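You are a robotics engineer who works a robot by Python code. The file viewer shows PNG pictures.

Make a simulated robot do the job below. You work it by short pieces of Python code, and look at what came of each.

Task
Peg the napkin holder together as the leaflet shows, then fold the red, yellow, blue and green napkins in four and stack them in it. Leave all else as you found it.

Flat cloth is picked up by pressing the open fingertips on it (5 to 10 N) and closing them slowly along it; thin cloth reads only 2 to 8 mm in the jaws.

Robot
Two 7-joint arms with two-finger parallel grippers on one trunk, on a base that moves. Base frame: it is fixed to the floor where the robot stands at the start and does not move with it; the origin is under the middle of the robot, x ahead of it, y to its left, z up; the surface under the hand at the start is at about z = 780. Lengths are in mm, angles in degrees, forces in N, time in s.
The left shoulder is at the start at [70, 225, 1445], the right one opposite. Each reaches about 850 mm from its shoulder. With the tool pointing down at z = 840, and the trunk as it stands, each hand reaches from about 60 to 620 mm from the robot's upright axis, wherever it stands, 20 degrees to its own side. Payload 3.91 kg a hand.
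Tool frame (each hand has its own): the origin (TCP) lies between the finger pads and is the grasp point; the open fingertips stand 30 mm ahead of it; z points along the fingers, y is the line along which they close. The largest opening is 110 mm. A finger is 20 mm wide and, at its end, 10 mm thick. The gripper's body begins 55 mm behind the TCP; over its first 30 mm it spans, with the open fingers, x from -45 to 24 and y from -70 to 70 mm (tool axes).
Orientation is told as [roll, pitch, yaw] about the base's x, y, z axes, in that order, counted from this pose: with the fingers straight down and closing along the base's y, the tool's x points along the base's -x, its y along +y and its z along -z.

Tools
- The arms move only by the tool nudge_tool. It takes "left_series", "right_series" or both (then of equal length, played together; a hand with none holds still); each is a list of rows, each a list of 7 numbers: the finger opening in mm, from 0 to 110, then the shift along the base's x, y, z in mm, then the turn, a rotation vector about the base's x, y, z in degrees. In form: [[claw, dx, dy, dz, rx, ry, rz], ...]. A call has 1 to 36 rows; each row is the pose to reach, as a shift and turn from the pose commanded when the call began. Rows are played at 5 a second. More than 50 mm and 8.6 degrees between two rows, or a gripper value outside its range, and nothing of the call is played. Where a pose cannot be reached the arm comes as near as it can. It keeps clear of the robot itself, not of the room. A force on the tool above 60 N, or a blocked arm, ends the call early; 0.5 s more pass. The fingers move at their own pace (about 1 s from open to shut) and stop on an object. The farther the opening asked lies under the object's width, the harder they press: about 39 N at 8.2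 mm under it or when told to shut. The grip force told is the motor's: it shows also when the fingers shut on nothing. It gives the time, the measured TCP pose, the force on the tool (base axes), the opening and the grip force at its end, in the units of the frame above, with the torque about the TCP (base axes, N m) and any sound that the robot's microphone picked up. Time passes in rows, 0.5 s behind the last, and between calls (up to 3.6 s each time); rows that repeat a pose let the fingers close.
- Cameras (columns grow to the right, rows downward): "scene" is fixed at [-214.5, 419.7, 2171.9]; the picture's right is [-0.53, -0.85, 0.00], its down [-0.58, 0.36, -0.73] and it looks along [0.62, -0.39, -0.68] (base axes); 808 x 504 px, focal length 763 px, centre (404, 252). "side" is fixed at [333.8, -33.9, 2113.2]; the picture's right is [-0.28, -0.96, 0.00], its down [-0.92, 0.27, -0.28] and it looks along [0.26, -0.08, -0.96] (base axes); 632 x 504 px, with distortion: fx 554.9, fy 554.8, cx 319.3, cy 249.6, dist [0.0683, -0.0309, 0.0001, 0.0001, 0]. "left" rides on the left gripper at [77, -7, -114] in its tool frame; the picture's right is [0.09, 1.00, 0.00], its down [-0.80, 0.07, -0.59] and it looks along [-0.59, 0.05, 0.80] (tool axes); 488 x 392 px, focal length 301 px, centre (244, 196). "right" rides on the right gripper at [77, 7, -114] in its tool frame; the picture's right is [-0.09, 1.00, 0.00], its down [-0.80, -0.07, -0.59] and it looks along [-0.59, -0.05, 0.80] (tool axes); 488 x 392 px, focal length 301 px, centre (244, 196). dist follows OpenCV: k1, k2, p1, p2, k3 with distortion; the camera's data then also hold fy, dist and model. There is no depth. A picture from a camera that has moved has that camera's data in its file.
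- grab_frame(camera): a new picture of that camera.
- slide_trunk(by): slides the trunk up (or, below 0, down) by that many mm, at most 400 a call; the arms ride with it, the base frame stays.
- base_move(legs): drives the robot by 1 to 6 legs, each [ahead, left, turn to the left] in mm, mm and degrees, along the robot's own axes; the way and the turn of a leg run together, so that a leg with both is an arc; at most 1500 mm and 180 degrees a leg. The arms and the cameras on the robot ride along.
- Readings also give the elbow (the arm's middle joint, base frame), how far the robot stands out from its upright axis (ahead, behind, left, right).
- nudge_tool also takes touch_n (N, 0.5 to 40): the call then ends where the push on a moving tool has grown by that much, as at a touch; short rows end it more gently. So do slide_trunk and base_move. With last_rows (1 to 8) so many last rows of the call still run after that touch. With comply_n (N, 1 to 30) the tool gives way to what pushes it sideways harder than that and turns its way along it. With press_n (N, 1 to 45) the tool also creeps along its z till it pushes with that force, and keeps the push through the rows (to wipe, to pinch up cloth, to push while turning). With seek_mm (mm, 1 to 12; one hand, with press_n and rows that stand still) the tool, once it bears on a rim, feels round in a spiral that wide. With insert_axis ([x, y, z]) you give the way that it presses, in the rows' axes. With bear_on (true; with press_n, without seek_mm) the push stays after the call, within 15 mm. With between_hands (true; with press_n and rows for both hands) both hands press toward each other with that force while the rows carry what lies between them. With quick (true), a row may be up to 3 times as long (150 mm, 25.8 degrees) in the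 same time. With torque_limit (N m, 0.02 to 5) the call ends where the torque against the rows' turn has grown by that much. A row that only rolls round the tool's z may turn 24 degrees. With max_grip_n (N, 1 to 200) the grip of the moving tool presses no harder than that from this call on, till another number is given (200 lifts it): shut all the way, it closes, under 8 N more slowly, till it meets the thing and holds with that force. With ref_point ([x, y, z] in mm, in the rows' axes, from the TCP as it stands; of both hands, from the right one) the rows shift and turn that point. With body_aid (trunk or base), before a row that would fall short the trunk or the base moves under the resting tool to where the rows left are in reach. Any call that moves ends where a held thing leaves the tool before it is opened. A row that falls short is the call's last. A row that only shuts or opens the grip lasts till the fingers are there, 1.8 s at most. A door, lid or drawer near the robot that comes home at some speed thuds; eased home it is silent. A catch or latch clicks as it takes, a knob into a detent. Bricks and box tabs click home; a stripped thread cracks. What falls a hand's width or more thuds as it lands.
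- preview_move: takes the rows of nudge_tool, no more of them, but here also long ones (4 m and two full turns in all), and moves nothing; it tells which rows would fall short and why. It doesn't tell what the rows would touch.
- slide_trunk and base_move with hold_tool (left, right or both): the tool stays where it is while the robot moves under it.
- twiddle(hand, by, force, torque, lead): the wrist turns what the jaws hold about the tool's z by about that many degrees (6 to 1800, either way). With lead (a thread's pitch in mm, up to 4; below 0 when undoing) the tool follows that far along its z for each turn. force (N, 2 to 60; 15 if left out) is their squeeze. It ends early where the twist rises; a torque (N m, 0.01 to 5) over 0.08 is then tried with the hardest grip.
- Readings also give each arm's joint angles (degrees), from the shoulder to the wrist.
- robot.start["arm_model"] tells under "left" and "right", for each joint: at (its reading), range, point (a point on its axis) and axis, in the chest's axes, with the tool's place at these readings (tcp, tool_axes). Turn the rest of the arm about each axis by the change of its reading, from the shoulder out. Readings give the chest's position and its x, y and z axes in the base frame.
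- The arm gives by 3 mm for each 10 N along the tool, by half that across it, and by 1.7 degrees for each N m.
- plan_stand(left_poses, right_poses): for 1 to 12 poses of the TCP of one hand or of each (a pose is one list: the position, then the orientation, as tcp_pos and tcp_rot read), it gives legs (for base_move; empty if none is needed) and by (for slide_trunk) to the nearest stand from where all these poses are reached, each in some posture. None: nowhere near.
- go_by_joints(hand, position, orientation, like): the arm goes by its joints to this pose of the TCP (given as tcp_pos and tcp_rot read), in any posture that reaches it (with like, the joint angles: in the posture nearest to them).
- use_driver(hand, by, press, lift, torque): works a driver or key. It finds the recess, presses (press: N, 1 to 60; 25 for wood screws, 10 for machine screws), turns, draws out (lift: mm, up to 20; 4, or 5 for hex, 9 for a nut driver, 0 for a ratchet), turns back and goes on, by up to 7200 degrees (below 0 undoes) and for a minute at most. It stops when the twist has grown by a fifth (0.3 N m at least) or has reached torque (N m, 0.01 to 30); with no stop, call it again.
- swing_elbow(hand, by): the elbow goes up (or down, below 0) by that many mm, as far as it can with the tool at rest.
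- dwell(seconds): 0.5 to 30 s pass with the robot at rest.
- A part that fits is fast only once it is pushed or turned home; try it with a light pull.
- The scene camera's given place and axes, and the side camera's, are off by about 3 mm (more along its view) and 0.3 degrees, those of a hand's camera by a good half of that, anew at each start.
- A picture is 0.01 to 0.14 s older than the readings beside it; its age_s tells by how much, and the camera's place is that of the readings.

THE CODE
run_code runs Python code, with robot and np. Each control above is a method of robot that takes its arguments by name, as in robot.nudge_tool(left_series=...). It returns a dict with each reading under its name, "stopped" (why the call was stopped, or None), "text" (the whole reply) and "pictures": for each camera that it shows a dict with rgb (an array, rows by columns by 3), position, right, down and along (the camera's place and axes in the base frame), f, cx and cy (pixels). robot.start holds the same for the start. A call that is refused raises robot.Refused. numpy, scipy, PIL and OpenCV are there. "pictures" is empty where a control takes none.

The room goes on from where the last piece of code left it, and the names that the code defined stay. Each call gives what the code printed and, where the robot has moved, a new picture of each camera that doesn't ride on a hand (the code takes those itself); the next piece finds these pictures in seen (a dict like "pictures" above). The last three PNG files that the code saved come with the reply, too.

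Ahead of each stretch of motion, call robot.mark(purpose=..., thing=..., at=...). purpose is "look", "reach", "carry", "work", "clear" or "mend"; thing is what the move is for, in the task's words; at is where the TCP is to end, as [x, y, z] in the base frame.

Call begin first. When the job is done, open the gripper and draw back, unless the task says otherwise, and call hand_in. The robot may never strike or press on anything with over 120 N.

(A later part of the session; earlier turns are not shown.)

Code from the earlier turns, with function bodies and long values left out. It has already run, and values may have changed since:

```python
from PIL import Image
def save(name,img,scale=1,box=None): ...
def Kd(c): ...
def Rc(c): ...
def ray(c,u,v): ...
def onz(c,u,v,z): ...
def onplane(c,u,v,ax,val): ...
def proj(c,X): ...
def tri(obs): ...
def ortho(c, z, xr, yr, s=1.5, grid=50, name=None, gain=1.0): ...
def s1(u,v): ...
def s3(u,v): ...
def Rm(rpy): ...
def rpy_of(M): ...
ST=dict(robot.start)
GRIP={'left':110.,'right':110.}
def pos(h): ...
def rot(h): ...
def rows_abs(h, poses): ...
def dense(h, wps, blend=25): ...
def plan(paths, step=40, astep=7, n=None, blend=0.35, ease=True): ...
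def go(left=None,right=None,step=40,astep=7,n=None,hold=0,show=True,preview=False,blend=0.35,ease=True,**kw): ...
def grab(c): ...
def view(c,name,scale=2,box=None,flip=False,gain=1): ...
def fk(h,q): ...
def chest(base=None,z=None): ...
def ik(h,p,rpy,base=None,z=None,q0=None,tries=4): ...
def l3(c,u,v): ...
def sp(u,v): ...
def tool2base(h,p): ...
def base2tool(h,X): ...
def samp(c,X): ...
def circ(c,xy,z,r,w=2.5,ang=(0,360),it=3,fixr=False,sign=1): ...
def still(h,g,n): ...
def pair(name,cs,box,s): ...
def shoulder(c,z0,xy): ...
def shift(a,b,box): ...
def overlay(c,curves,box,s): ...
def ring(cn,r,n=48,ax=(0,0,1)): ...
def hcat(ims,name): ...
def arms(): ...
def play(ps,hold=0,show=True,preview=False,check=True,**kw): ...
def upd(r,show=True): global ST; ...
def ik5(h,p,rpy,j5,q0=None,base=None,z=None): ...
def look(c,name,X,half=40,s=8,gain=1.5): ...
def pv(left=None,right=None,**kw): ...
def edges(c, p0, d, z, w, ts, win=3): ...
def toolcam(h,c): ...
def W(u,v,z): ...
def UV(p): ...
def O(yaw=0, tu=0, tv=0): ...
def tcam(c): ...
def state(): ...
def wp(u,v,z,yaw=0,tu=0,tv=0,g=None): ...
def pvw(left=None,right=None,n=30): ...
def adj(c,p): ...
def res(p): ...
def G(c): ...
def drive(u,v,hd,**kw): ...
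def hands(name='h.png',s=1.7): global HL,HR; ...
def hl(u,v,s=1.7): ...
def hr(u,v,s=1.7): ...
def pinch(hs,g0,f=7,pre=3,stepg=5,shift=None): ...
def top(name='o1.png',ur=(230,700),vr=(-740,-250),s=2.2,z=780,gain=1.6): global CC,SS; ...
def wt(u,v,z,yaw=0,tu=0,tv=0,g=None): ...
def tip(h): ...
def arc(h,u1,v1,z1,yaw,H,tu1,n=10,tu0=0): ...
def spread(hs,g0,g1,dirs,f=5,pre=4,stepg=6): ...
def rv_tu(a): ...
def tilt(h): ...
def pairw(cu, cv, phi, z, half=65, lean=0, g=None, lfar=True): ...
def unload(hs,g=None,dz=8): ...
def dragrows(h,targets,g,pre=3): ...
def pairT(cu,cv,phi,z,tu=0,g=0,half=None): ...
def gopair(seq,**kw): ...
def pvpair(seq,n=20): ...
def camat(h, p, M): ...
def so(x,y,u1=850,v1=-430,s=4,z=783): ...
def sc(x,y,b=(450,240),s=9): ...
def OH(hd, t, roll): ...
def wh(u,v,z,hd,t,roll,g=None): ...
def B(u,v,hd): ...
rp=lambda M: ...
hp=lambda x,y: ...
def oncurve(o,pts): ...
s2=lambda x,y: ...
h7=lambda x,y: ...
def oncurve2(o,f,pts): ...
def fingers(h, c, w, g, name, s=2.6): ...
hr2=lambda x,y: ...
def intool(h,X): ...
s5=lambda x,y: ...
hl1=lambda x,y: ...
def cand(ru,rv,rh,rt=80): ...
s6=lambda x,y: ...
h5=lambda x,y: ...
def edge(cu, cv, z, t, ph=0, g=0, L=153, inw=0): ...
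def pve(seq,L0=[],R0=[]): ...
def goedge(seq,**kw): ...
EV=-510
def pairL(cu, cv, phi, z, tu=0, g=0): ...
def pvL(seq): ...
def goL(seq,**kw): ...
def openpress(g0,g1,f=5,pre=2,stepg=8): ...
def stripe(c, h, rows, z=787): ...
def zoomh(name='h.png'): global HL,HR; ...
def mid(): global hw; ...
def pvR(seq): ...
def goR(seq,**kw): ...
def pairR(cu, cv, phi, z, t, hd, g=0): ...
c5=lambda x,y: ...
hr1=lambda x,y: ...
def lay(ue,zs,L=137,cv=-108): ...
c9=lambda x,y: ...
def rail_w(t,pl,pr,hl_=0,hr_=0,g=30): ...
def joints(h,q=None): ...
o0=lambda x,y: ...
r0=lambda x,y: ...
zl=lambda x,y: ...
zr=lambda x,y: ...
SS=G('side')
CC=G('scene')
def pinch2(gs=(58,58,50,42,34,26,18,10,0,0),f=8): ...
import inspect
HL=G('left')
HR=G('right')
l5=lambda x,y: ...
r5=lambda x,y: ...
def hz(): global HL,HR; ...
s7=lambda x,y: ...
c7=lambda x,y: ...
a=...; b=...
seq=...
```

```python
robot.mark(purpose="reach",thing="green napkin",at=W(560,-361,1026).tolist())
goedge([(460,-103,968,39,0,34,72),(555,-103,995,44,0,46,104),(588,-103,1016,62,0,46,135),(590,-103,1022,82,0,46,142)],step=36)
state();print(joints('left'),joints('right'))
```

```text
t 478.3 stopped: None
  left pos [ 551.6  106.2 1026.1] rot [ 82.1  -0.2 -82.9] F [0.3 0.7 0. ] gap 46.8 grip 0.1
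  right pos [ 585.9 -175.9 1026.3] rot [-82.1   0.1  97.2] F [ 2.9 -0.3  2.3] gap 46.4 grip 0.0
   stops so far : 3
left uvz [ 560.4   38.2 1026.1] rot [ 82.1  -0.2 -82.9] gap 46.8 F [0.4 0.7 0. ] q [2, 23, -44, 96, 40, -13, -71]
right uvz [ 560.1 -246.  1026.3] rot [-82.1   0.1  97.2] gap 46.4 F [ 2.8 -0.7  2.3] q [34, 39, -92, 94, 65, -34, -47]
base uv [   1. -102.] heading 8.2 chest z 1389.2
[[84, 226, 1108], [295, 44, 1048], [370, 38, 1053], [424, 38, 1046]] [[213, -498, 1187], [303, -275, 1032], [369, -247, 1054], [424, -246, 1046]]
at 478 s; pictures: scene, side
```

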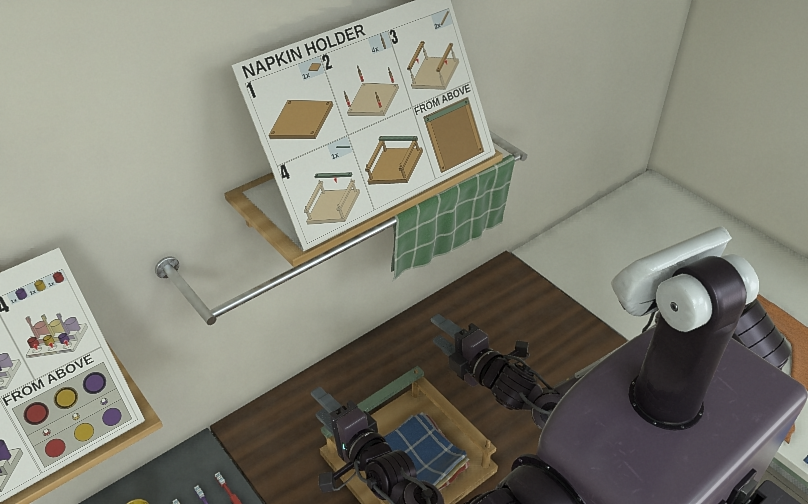

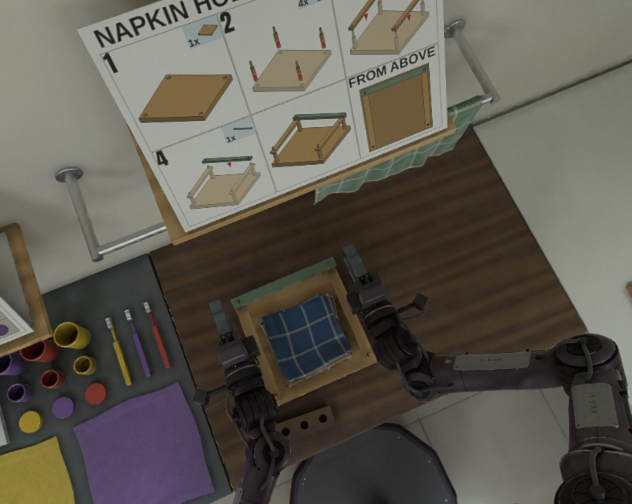

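```python
w=onz(seen['scene'],648,170,780);print(w)
assert w[1]<-950
drive(0,-361,0)
r=upd(robot.slide_trunk(by=1275-ST['chest position'][2],hold_tool='both'),show=False);print(r['stopped'])
state();print(joints('left'),joints('right'));hands()
```

```text
[  967.66433449 -1183.07517961   780.        ]
   stops so far : 3
drive None
   stops so far : 3
None
left uvz [ 561.7 -235.9 1026.6] rot [ 82.   -0.2 -83.9] gap 46.8 F [-0.1  0.7 -1.6] q [4, 25, -41, 114, 40, -29, -80]
right uvz [ 556.3 -519.7 1026.3] rot [-82.    0.1  96. ] gap 46.4 F [ 3.8 -2.3  1.7] q [41, 47, -88, 113, 64, -45, -56]
base uv [  -5. -365.] heading 6.9 chest z 1275.2
[[100, -24, 1000], [301, -225, 1027], [371, -233, 1054], [425, -234, 1046]] [[209, -797, 1111], [306, -545, 1018], [365, -516, 1054], [420, -517, 1047]]
at 483 s; pictures: scene, side, h.png
```

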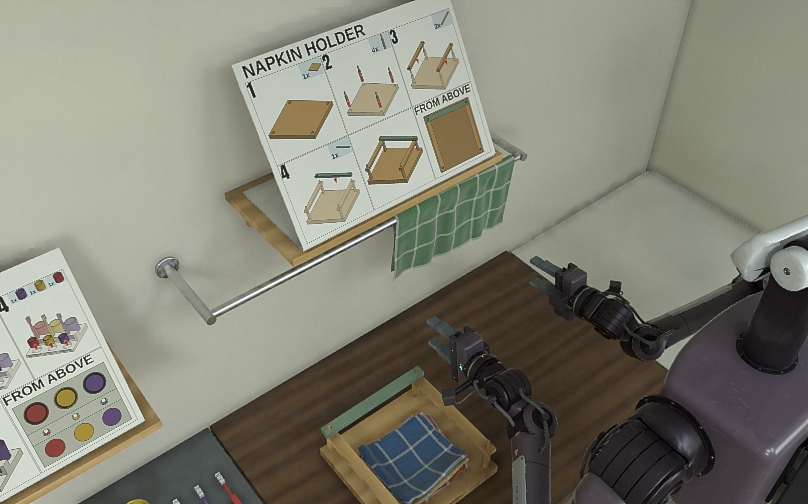

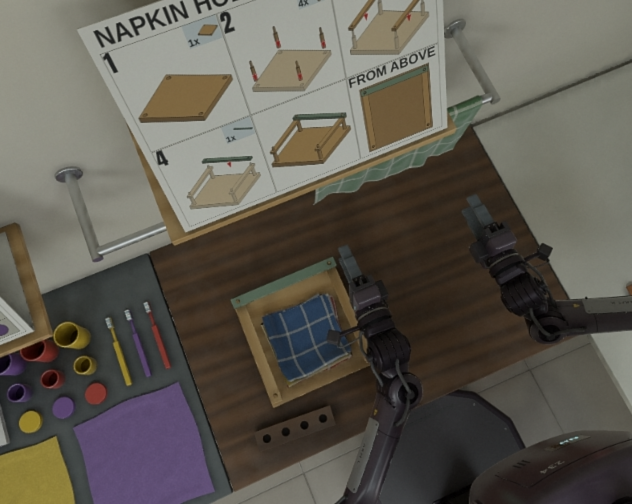

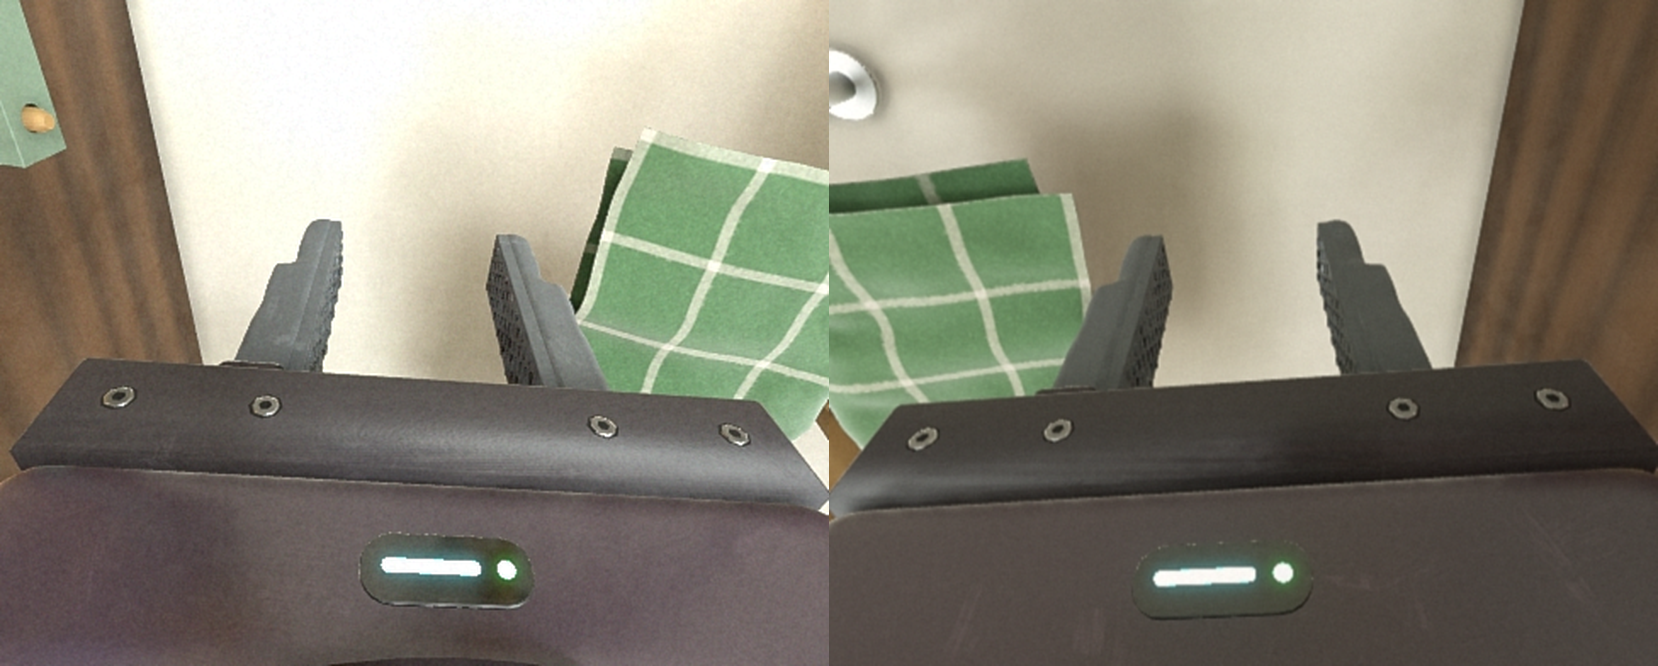

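```python
HL0,HR0=HL,HR
fl=tri([s7(95,875),c7(127,952),hl1(643,128)]);fr=tri([s7(1073,486),c7(890,543),hr1(1072,194)])
print('front-left',fl,'front-right',fr)
print('back-left',tri([c7(112,885),hl1(612,148)]))
for u in(695,705,715):print('back-right',onplane(*hr1(1027,159),0,u))
print('left s1',tri([s7(265,787),c7(258,860),hl1(603,235)]),'right s5',tri([s7(905,532),c7(775,590),hr1(1089,288)]))
print('left side stripe',tri([c7(148,803),hl1(768,157)]),'right side stripe',tri([c7(915,405),hr1(944,203)]))
```

```text
front-left (array([ 680.8, -209.9, 1104.3]), [0.8, 1.2, 0.7]) front-right (array([ 684.8, -515.4, 1090.5]), [1.6, 1.7, 0.4])
back-left (array([ 708.5, -226.4, 1101. ]), [0.1, 0.1])
back-right [ 695.         -531.42978442 1108.11040382]
back-right [ 705.         -528.93864734 1110.98654054]
back-right [ 715.         -526.44751026 1113.86267726]
left s1 (array([ 686.4, -262.4, 1104.7]), [1.3, 1.0, 1.2]) right s5 (array([ 687.1, -464.3, 1096.8]), [1.4, 2.0, 0.8])
left side stripe (array([ 681.6, -216.3, 1158.2]), [1.9, 1.9]) right side stripe (array([ 685. , -518.3, 1146.8]), [1.4, 1.4])
at 483 s; pictures: none, as the robot has not moved
```

```python
print(onz(*s7(205,795),1105),onz(*s7(150,835),1105),onz(*s7(1020,505),1093))
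Lw=[wh(612,-228,1052,0,98,-90,46),wh(648,-221,1099,0,122,-90,46)]
Rw=[wh(610,-513,1045,0,99,90,46),wh(647,-507.5,1086,0,124,90,46)]
Lf=[wh(672,-221,1113,0,124,-90,46),wh(690,-221,1128,0,125,-90,46)];Rf=[wh(671,-507.5,1100,0,126,90,46),wh(689,-507.5,1115,0,127,90,46)]
p=pvw(Lw+Lf,Rw+Rf,36);print(p)
if p.startswith('every'):
    robot.mark(purpose="reach",thing="green napkin",at=W(665,-221,1111).tolist())
    go(Lw,Rw,step=30,astep=6)
    state();print(joints('left'),joints('right'));hands()
```

```text
[ 689.48602586 -246.73664668 1105.        ] [ 684.62091009 -228.02675639 1105.        ] [ 682.95597602 -497.93277647 1093.        ]
every row is in reach
t 485.5 stopped: None
  left pos [ 644.1 -143.1 1082.7] rot [121.9   0.2 -82.9] F [-0.2  1.6 -2.7] gap 46.8 grip 0.1
  right pos [ 678.5 -427.3 1069.2] rot [-1.241e+02  1.000e-01  9.700e+01] F [ 3.  -1.1  0.3] gap 46.4 grip 0.1
   stops so far : 3
left uvz [ 621.9 -220.5 1082.7] rot [121.9   0.2 -82.9] gap 46.8 F [-0.   1.6 -2.7] q [15, 18, -42, 87, 48, 18, -69]
right uvz [ 621.4 -506.8 1069.2] rot [-1.241e+02  1.000e-01  9.700e+01] gap 46.4 F [ 2.8 -1.5  0.3] q [31, 24, -70, 76, 72, 7, -52]
base uv [  -5. -365.] heading 6.9 chest z 1274.7
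[[157, -61, 999], [386, -229, 964], [458, -220, 983], [504, -221, 1012]] [[218, -696, 1038], [395, -501, 928], [461, -507, 964], [506, -507, 995]]
at 485 s; pictures: scene, side, h.png
```

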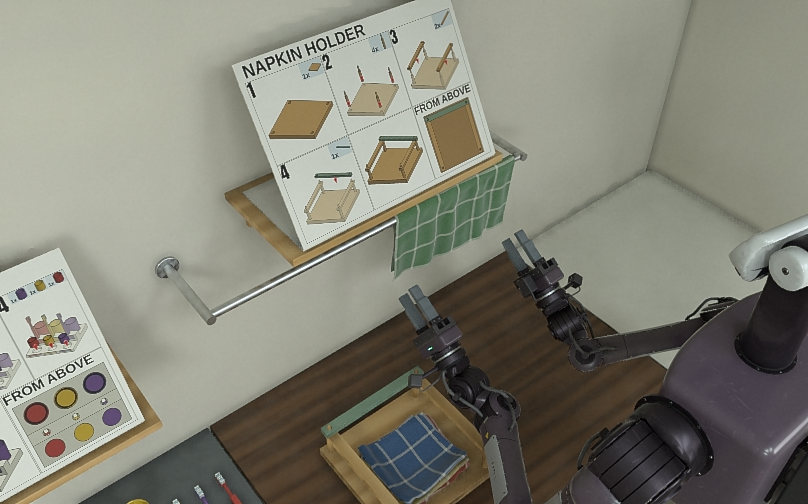

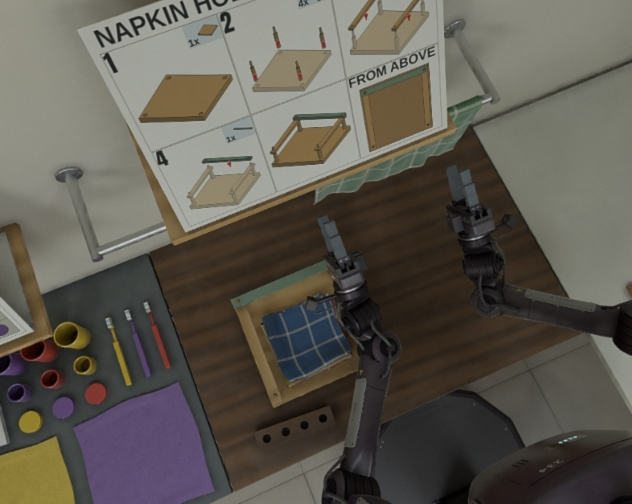

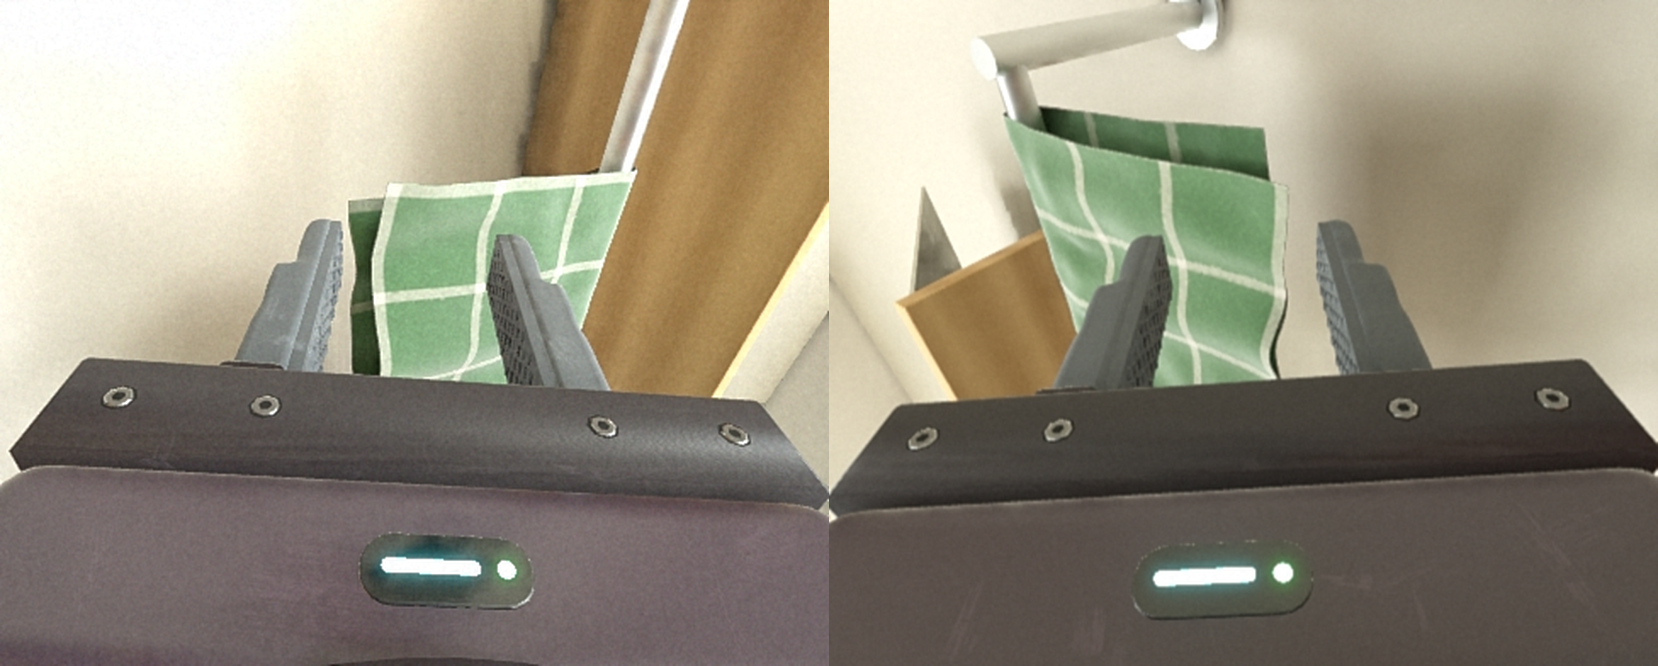

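```python
l0=lambda x,y:(HL0,x/1.7,y/1.7);r0=lambda x,y:(HR0,(x-829)/1.7,y/1.7)
print('FL',tri([l0(643,128),hl1(387,183)]),'BL',tri([l0(612,148),hl1(349,200)]))
print('FR',tri([r0(1072,194),hr1(1288,186)]),'BR',tri([r0(1027,159),hr1(1265,128)]))
print('L side stripe',tri([l0(768,157),hl1(501,181)]),'R side stripe',tri([r0(944,203),hr1(1164,161)]))
print('L hem stripe',tri([l0(602,235),hl1(373,298)]),'R hem stripe',tri([r0(1089,288),hr1(1285,292)]))
print('BL hem stripe',tri([l0(587,248),hl1(352,306)]))
```

```text
FL (array([ 674.3, -206.9, 1102.5]), [1.2, 1.2]) BL (array([ 697.4, -222. , 1099.3]), [1.8, 1.8])
FR (array([ 682.1, -516.9, 1089.7]), [0.2, 0.2]) BR (array([ 699.7, -530.5, 1109.5]), [0.2, 0.2])
L side stripe (array([ 672.7, -211.4, 1153.1]), [0.9, 0.9]) R side stripe (array([ 679.3, -520.9, 1145.1]), [0.2, 0.2])
L hem stripe (array([ 682.9, -258.7, 1103.6]), [1.4, 1.4]) R hem stripe (array([ 690. , -464.3, 1097.4]), [1.8, 1.8])
BL hem stripe (array([ 704.9, -276.7, 1104.9]), [1.7, 1.7])
at 485 s; pictures: none, as the robot has not moved
```

```python
Lf=[wh(668,-218.5,1110,0,124,-90,46),wh(686,-218.5,1127,0,125,-90,46)];Rf=[wh(670,-508,1098,0,126,90,46),wh(688,-508,1114,0,127,90,46)]
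go(Lf,Rf,step=14,astep=6)
state();print(joints('left'));zoomh()
```

```text
t 486.8 stopped: None
  left pos [ 684.  -135.9 1109.8] rot [125.   -0.4 -83.3] F [-1.7  2.9 -3.6] gap 46.8 grip 0.1
  right pos [ 721.4 -423.1 1096. ] rot [-126.8   -0.3   96.9] F [2.  0.3 1.4] gap 46.4 grip 0.0
   stops so far : 3
left uvz [ 662.3 -218.2 1109.8] rot [125.   -0.4 -83.3] gap 46.8 F [-1.3  3.1 -3.6] q [22, 15, -40, 79, 45, 20, -66]
right uvz [ 664.5 -507.9 1096. ] rot [-126.8   -0.3   96.9] gap 46.4 F [2.  0.1 1.4] q [35, 19, -63, 68, 67, 12, -50]
base uv [  -5. -365.] heading 6.9 chest z 1275.6
[[192, -76, 1009], [433, -228, 982], [504, -218, 1002], [549, -218, 1034]]
at 487 s; pictures: scene, side, h.png
```

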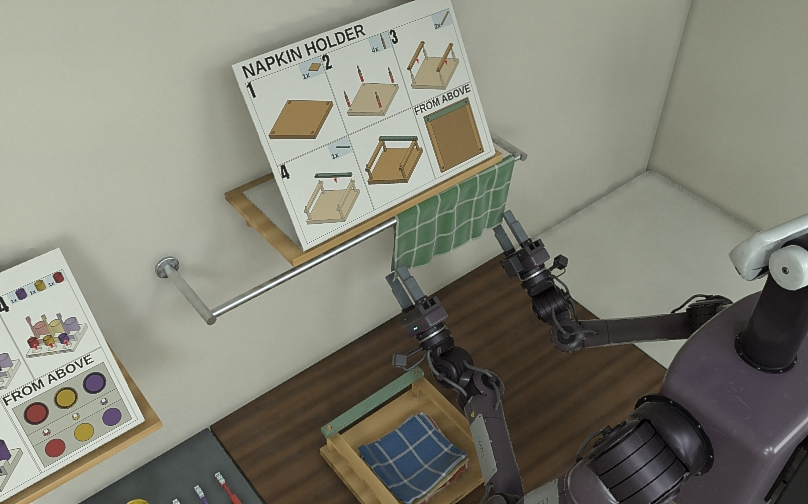

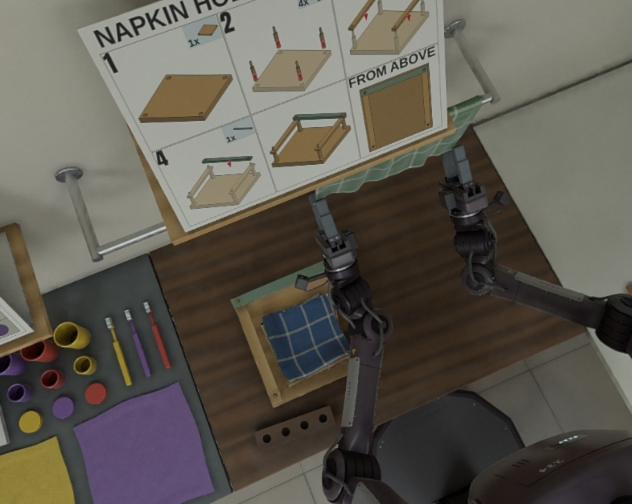

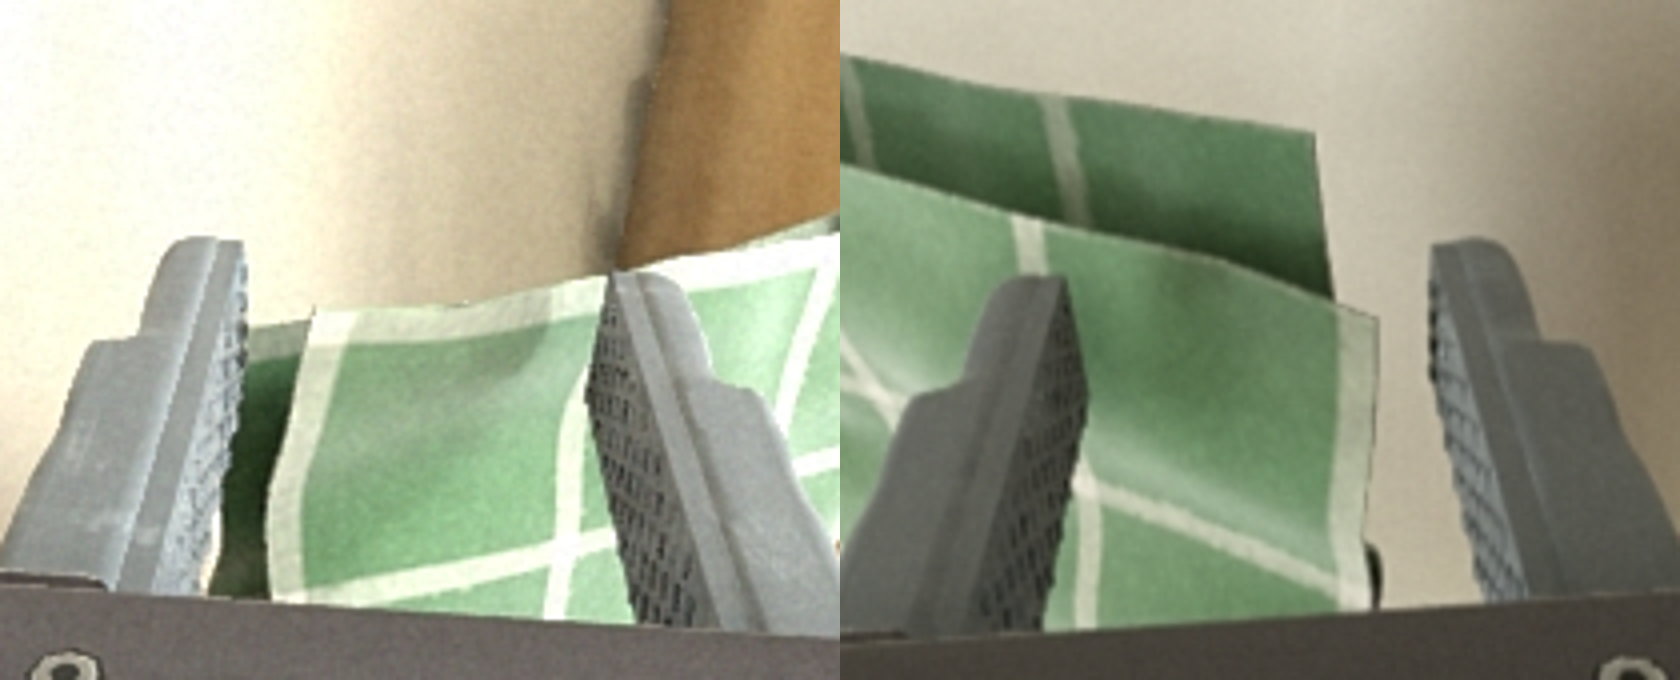

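```python
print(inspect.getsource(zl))
a=tri([l0(643,128),zl(316,310),s7(95,875)]);b=tri([r0(1072,194),zr(1380,318),s7(1073,486)]);print(a,b)
print(intool('left',a[0]),intool('right',b[0]))
a=tri([l0(643,128),zl(316,310)]);b=tri([r0(1072,194),zr(1380,318)]);print(a,b)
print(intool('left',a[0]),intool('right',b[0]))
```

```text
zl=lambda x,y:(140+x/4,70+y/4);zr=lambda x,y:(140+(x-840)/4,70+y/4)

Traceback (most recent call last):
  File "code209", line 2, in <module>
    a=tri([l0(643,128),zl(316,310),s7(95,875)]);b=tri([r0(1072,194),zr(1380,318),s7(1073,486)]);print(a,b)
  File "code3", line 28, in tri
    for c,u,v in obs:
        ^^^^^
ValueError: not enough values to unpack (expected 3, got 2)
at 487 s; pictures: none, as the robot has not moved
```

```python
a=tri([l0(643,128),(HL,*zl(316,310)),s7(95,875)]);b=tri([r0(1072,194),(HR,*zr(1380,318)),s7(1073,486)]);print(a,b)
print(intool('left',a[0]),intool('right',b[0]))
a=tri([l0(643,128),(HL,*zl(316,310))]);b=tri([r0(1072,194),(HR,*zr(1380,318))]);print(a,b)
print(intool('left',a[0]),intool('right',b[0]))
```

```text
(array([ 679.8, -208.8, 1105.1]), [1.7, 1.9, 0.7]) (array([ 683.6, -516.4, 1090.1]), [0.3, 1.1, 0.8])
[  9.6 -13.8  11.6] [ 8.5 16.2 11.8]
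(array([ 677.7, -207.6, 1104.2]), [1.7, 1.7]) (array([ 684.4, -516.4, 1090.5]), [0.7, 0.7])
[ 10.8 -13.3   9.4] [ 8.5 16.3 12.7]
at 487 s; pictures: none, as the robot has not moved
```

```python
gs=[40,33,26,19,12,5,0,0]
rows=[[float(g),0,0,0,0,0,0] for g in gs];GRIP['left']=GRIP['right']=0
r=upd(robot.nudge_tool(left_series=rows,right_series=rows));zoomh()
```

```text
t 490.4 stopped: None
  left pos [ 684.2 -136.  1109.4] rot [125.3  -0.3 -83.3] F [-0.4  3.  -2.5] gap 1.7 grip 39.0
  right pos [ 721.9 -423.4 1095.6] rot [-1.267e+02 -1.000e-01  9.700e+01] F [ 2.  -0.3  2. ] gap 1.7 grip 39.2
   left_mean force : [-1.27, 3.6, -3.28]
   right_mean force : [1.82, -0.3, 1.43]
   stops so far : 3
at 490 s; pictures: scene, side, h.png
```

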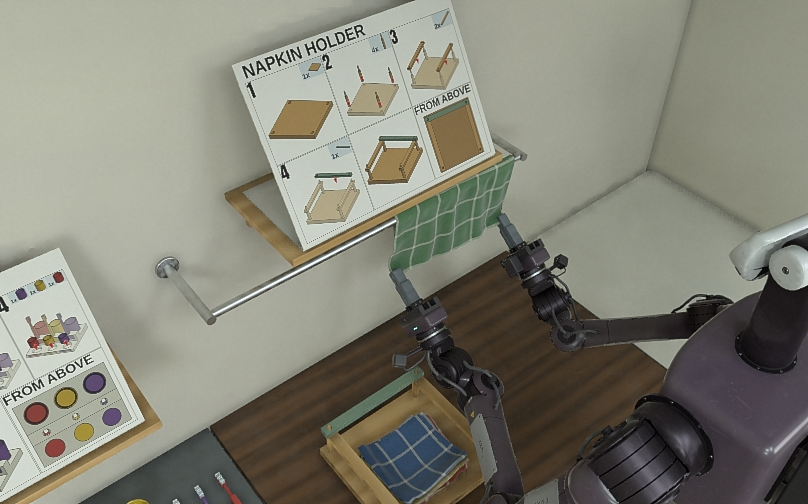

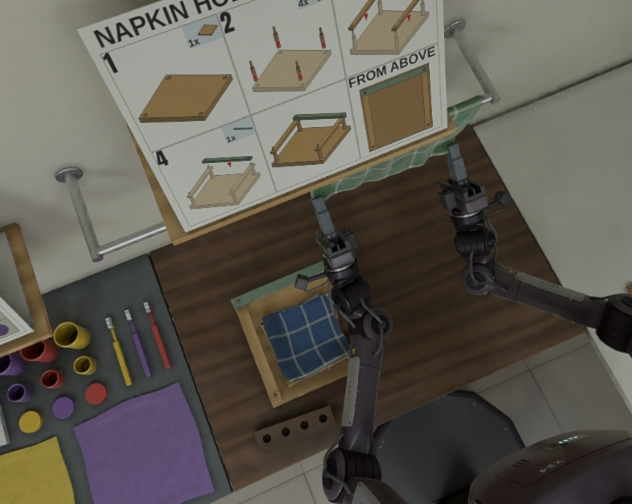

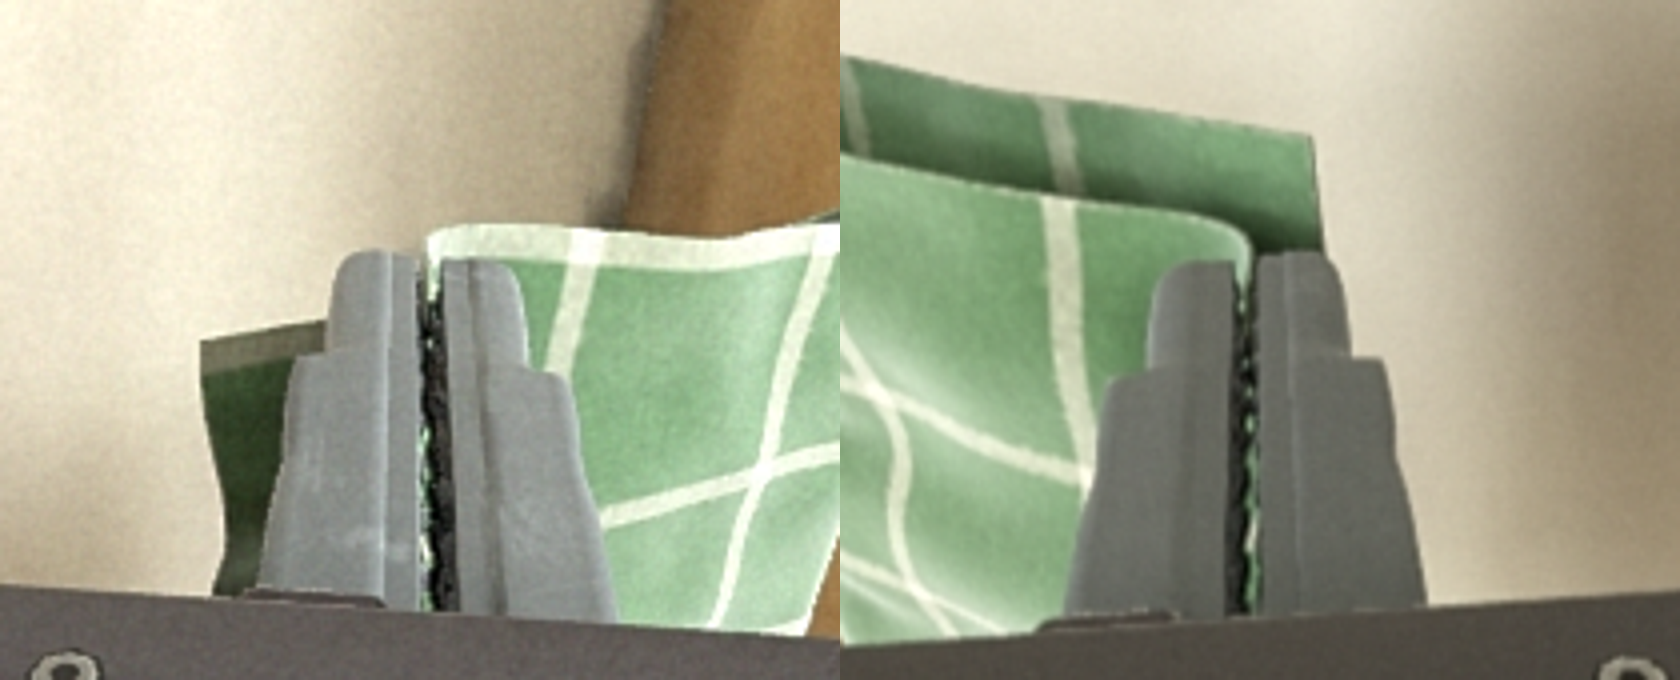

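```python
cv=-363.2
seq=[(640,cv,1126,115,0,0,145.5),(570,cv,1105,95,0,0,147),(515,cv,1085,82,0,0,148)]
print(pve(seq))
robot.mark(purpose="carry",thing="green napkin",at=W(485,cv,1240).tolist())
goedge(seq,step=24,astep=5)
r=upd(robot.slide_trunk(by=150),show=False);print(r['stopped'])
state();hands()
```

```text
every row is in reach
t 493.5 stopped: None
  left pos [ 507.5 -155.  1089.5] rot [ 82.2   0.1 -83.3] F [ 0.5  1.3 -1. ] gap 1.7 grip 38.9
  right pos [ 544.4 -447.2 1089.6] rot [-82.1  -0.1  97.3] F [ 2.8 -0.9  1.2] gap 1.7 grip 39.0
   stops so far : 3
   stops so far : 3
None
left uvz [ 485.3 -216.1 1238.8] rot [ 81.5   0.  -83.2] gap 1.7 F [-2.   1.1 -1.7] q [-5, 31, -42, 135, 51, -36, -92]
right uvz [ 485.3 -509.8 1239. ] rot [-82.1  -0.1  97.2] gap 1.7 F [ 2.2 -0.7  2.8] q [18, 44, -66, 133, 70, -41, -85]
base uv [  -5. -365.] heading 6.9 chest z 1424.6
at 496 s; pictures: scene, side, h.png
```

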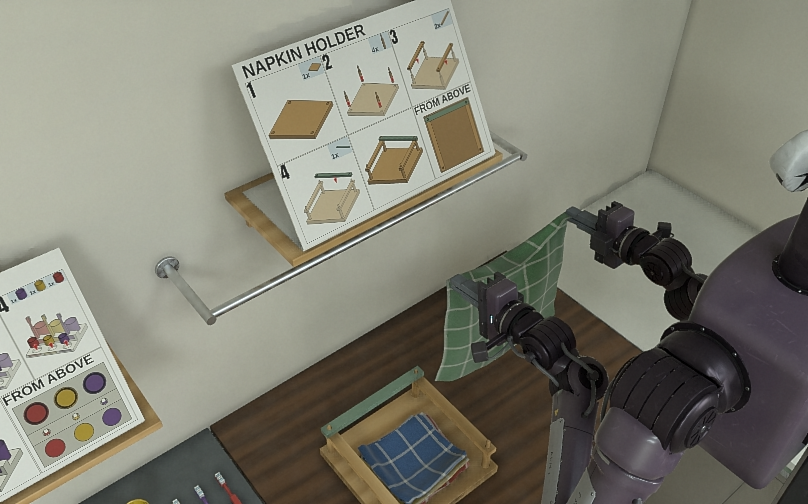

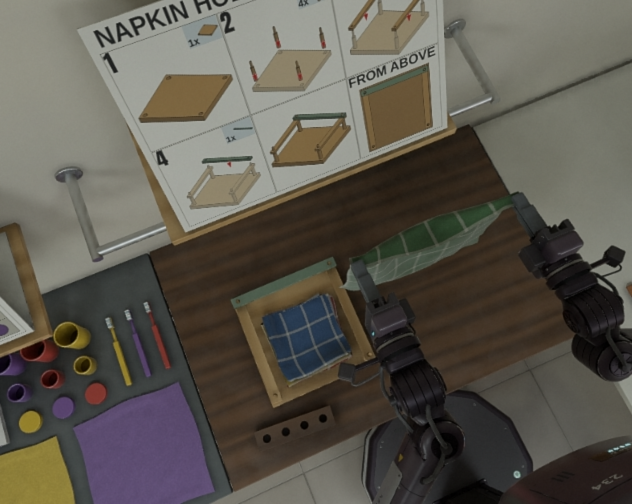

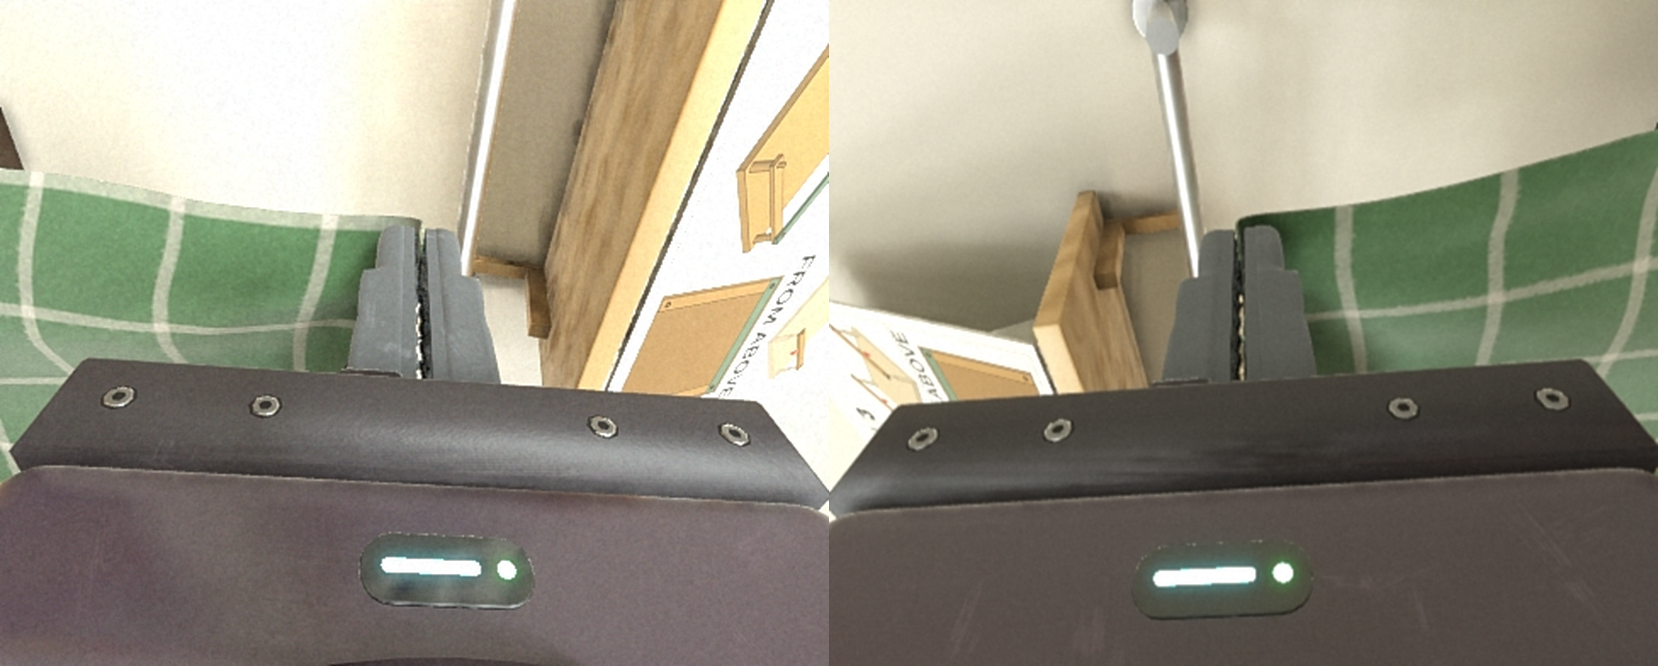

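```python
print(tri([(seen['scene'],435.5,380.5),(seen['side'],343,288.5)]))
robot.mark(purpose="carry",thing="green napkin",at=W(495,-570,1240).tolist())
drive(41,-386,-22.5)
state();print(tip('left'),tip('right'));top()
a=Image.fromarray(SS['rgb']).crop((400,170,632,350)).resize((1160,900),Image.BICUBIC).point(lambda x:min(255,int(x*1.6)))
b=Image.fromarray(CC['rgb']).crop((470,170,650,350)).resize((900,900),Image.BICUBIC).point(lambda x:min(255,int(x*1.5)));hcat([a,b],'o1.png')
```

```text
(array([ 568.9, -151.4,  903.8]), [6.2, 6.2])
   stops so far : 3
drive None
left uvz [ 552.  -438.7 1239.5] rot [  81.5    0.  -106. ] gap 1.7 F [-0.7  1.  -1.8] q [-5, 31, -41, 135, 51, -36, -92]
right uvz [ 438.3 -710.5 1239.9] rot [-82.1  -0.1  74.4] gap 1.7 F [ 1.6 -1.9  2. ] q [18, 44, -66, 133, 70, -41, -85]
base uv [  45. -391.] heading -15.9 chest z 1424.7
[ 579.35678043 -450.34089469 1235.06571767] [ 465.71385397 -721.92143182 1235.7766699 ]
at 498 s; pictures: scene, side
```

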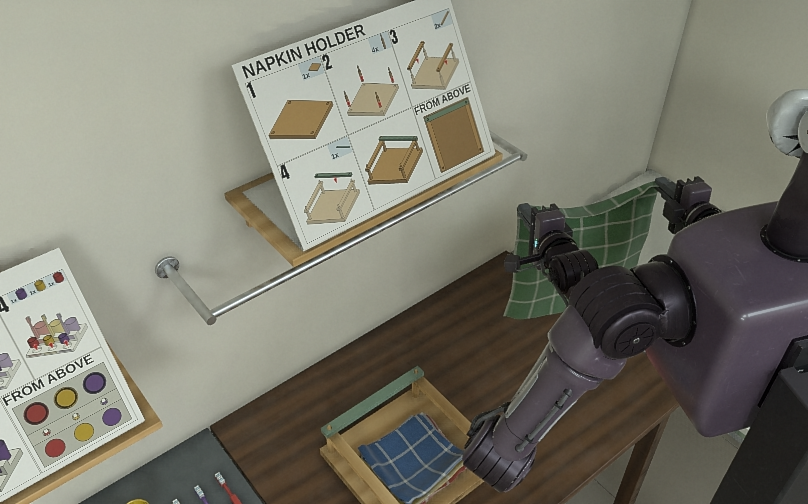

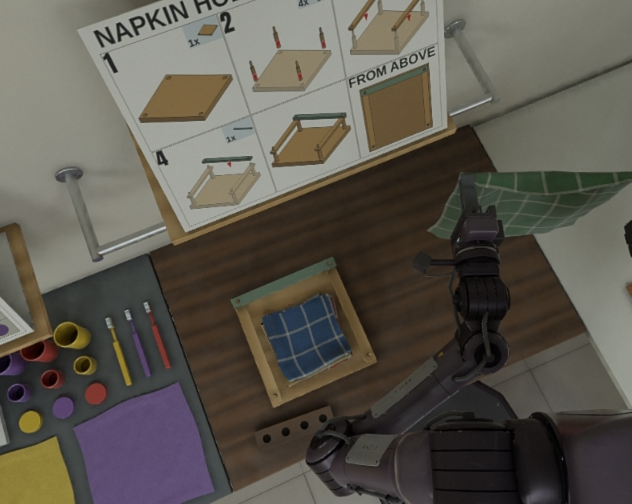

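```python
print(tri([(CC,503.5,317),(SS,427.5,232)]))
L=150
seq=[(545,EV,1150,78,-15,0,149,0),(500,EV,1116,76,-4,0,L,7),(455,EV,1108,75,0,0,L,9),(425,EV,1099,75,0,0,L,11),(436,EV,1080,74,0,0,L,11),(485,EV,1052,68,0,0,L,9),(550,EV,995,58,0,0,L,6),(620,EV,928,48,0,0,L,2)]
print(EV,pve(seq));hands()
```

```text
(array([ 583.3, -442.2,  926.1]), [1.2, 1.2])
-510 every row is in reach
at 500 s; pictures: scene, side, h.png
```

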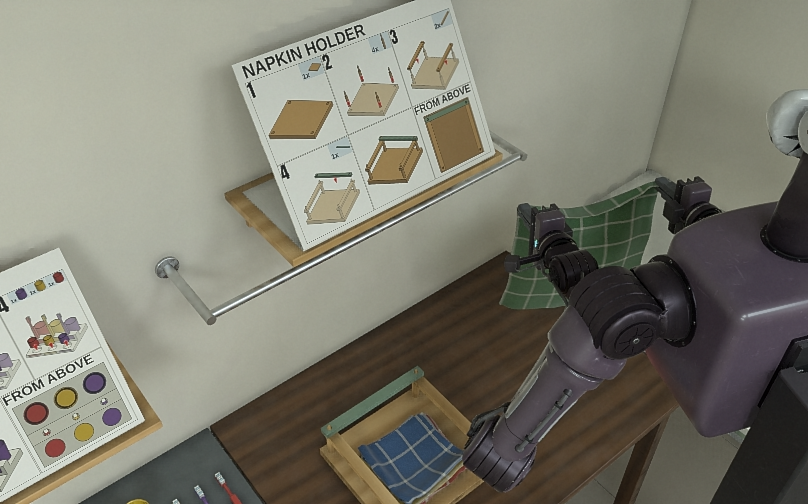

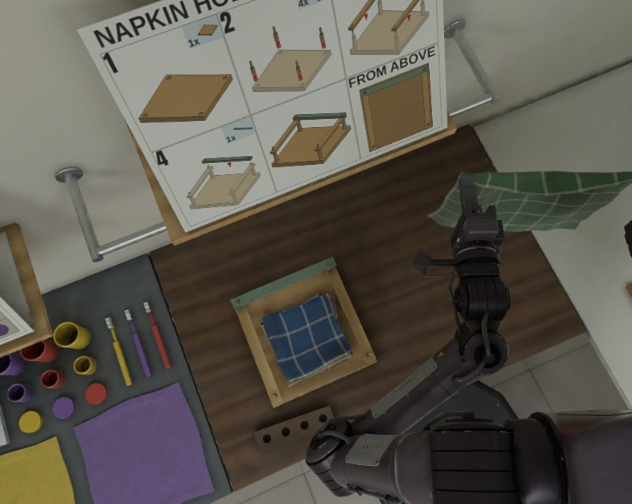

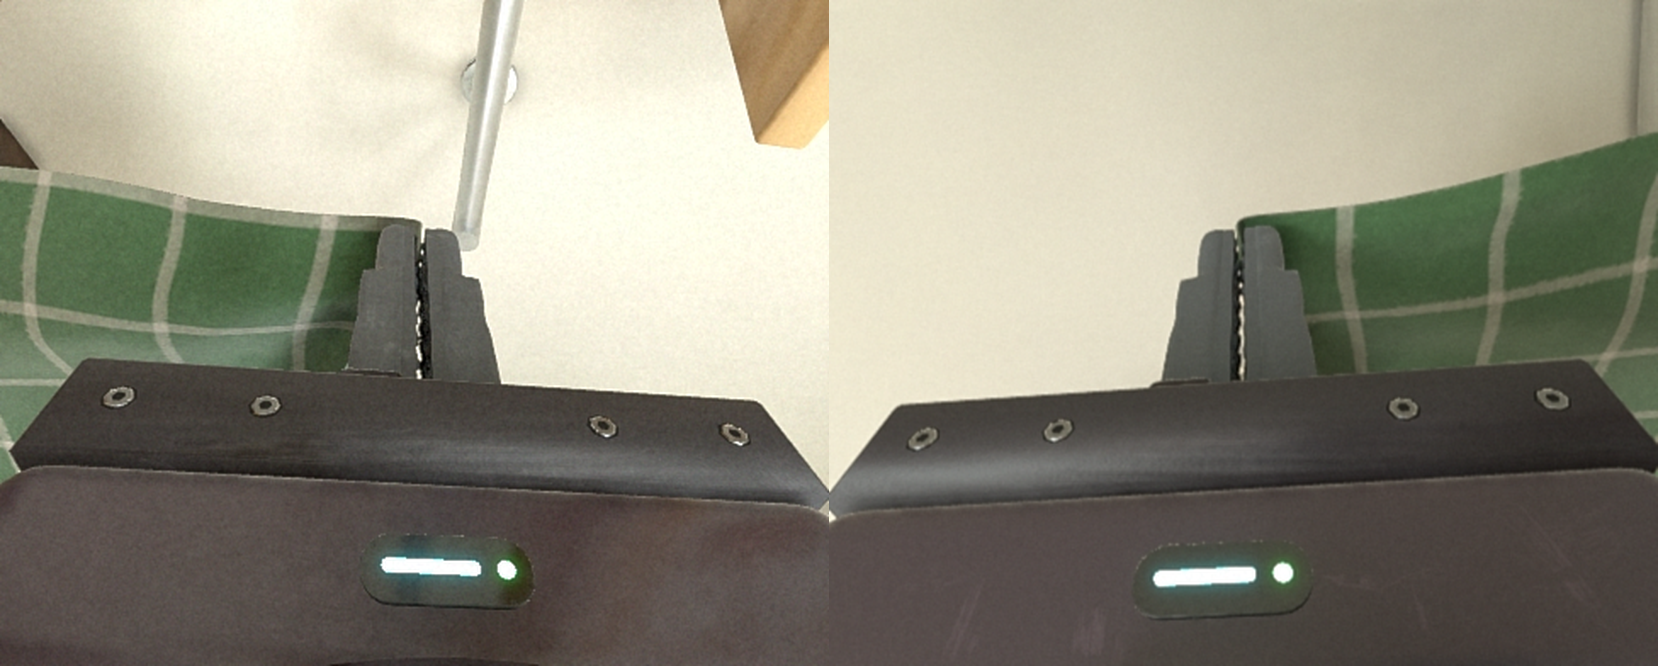

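```python
L=151
seq=[(545,EV,1156,78,-15,0,149.5,0),(500,EV,1122,76,-4,0,L,7),(455,EV,1114,75,0,0,L,9),(425,EV,1104,75,0,0,L,11),(436,EV,1085,74,0,0,L,11),(485,EV,1057,68,0,0,L,9),(550,EV,999,58,0,0,L,6),(624,EV,929,48,0,0,L,2)]
robot.mark(purpose="work",thing="green napkin (first fold)",at=W(602,EV,949).tolist())
goedge(seq,step=18)
state();top();hands()
```

```text
t 507.2 stopped: None
  left pos [ 641.  -281.4  949.2] rot [ 47.8  -0.1 -84.9] F [-0.3  0.8 -1. ] gap 1.7 grip 38.9
  right pos [ 677.5 -583.1  949.2] rot [-47.9   0.   99.1] F [ 0.4 -0.9  3.4] gap 1.7 grip 39.1
   stops so far : 3
left uvz [ 601.9 -357.4  949.2] rot [ 47.8  -0.1 -84.9] gap 1.7 F [-0.2  0.8 -1. ] q [-8, 19, -27, 98, 36, -44, -69]
right uvz [ 601.4 -661.3  949.2] rot [-47.9   0.   99.1] gap 1.7 F [ 0.3 -0.9  3.4] q [37, 24, -67, 71, -9, -29, -33]
base uv [  45. -391.] heading -15.9 chest z 1424.0
at 507 s; pictures: scene, side, o1.png, h.png
```

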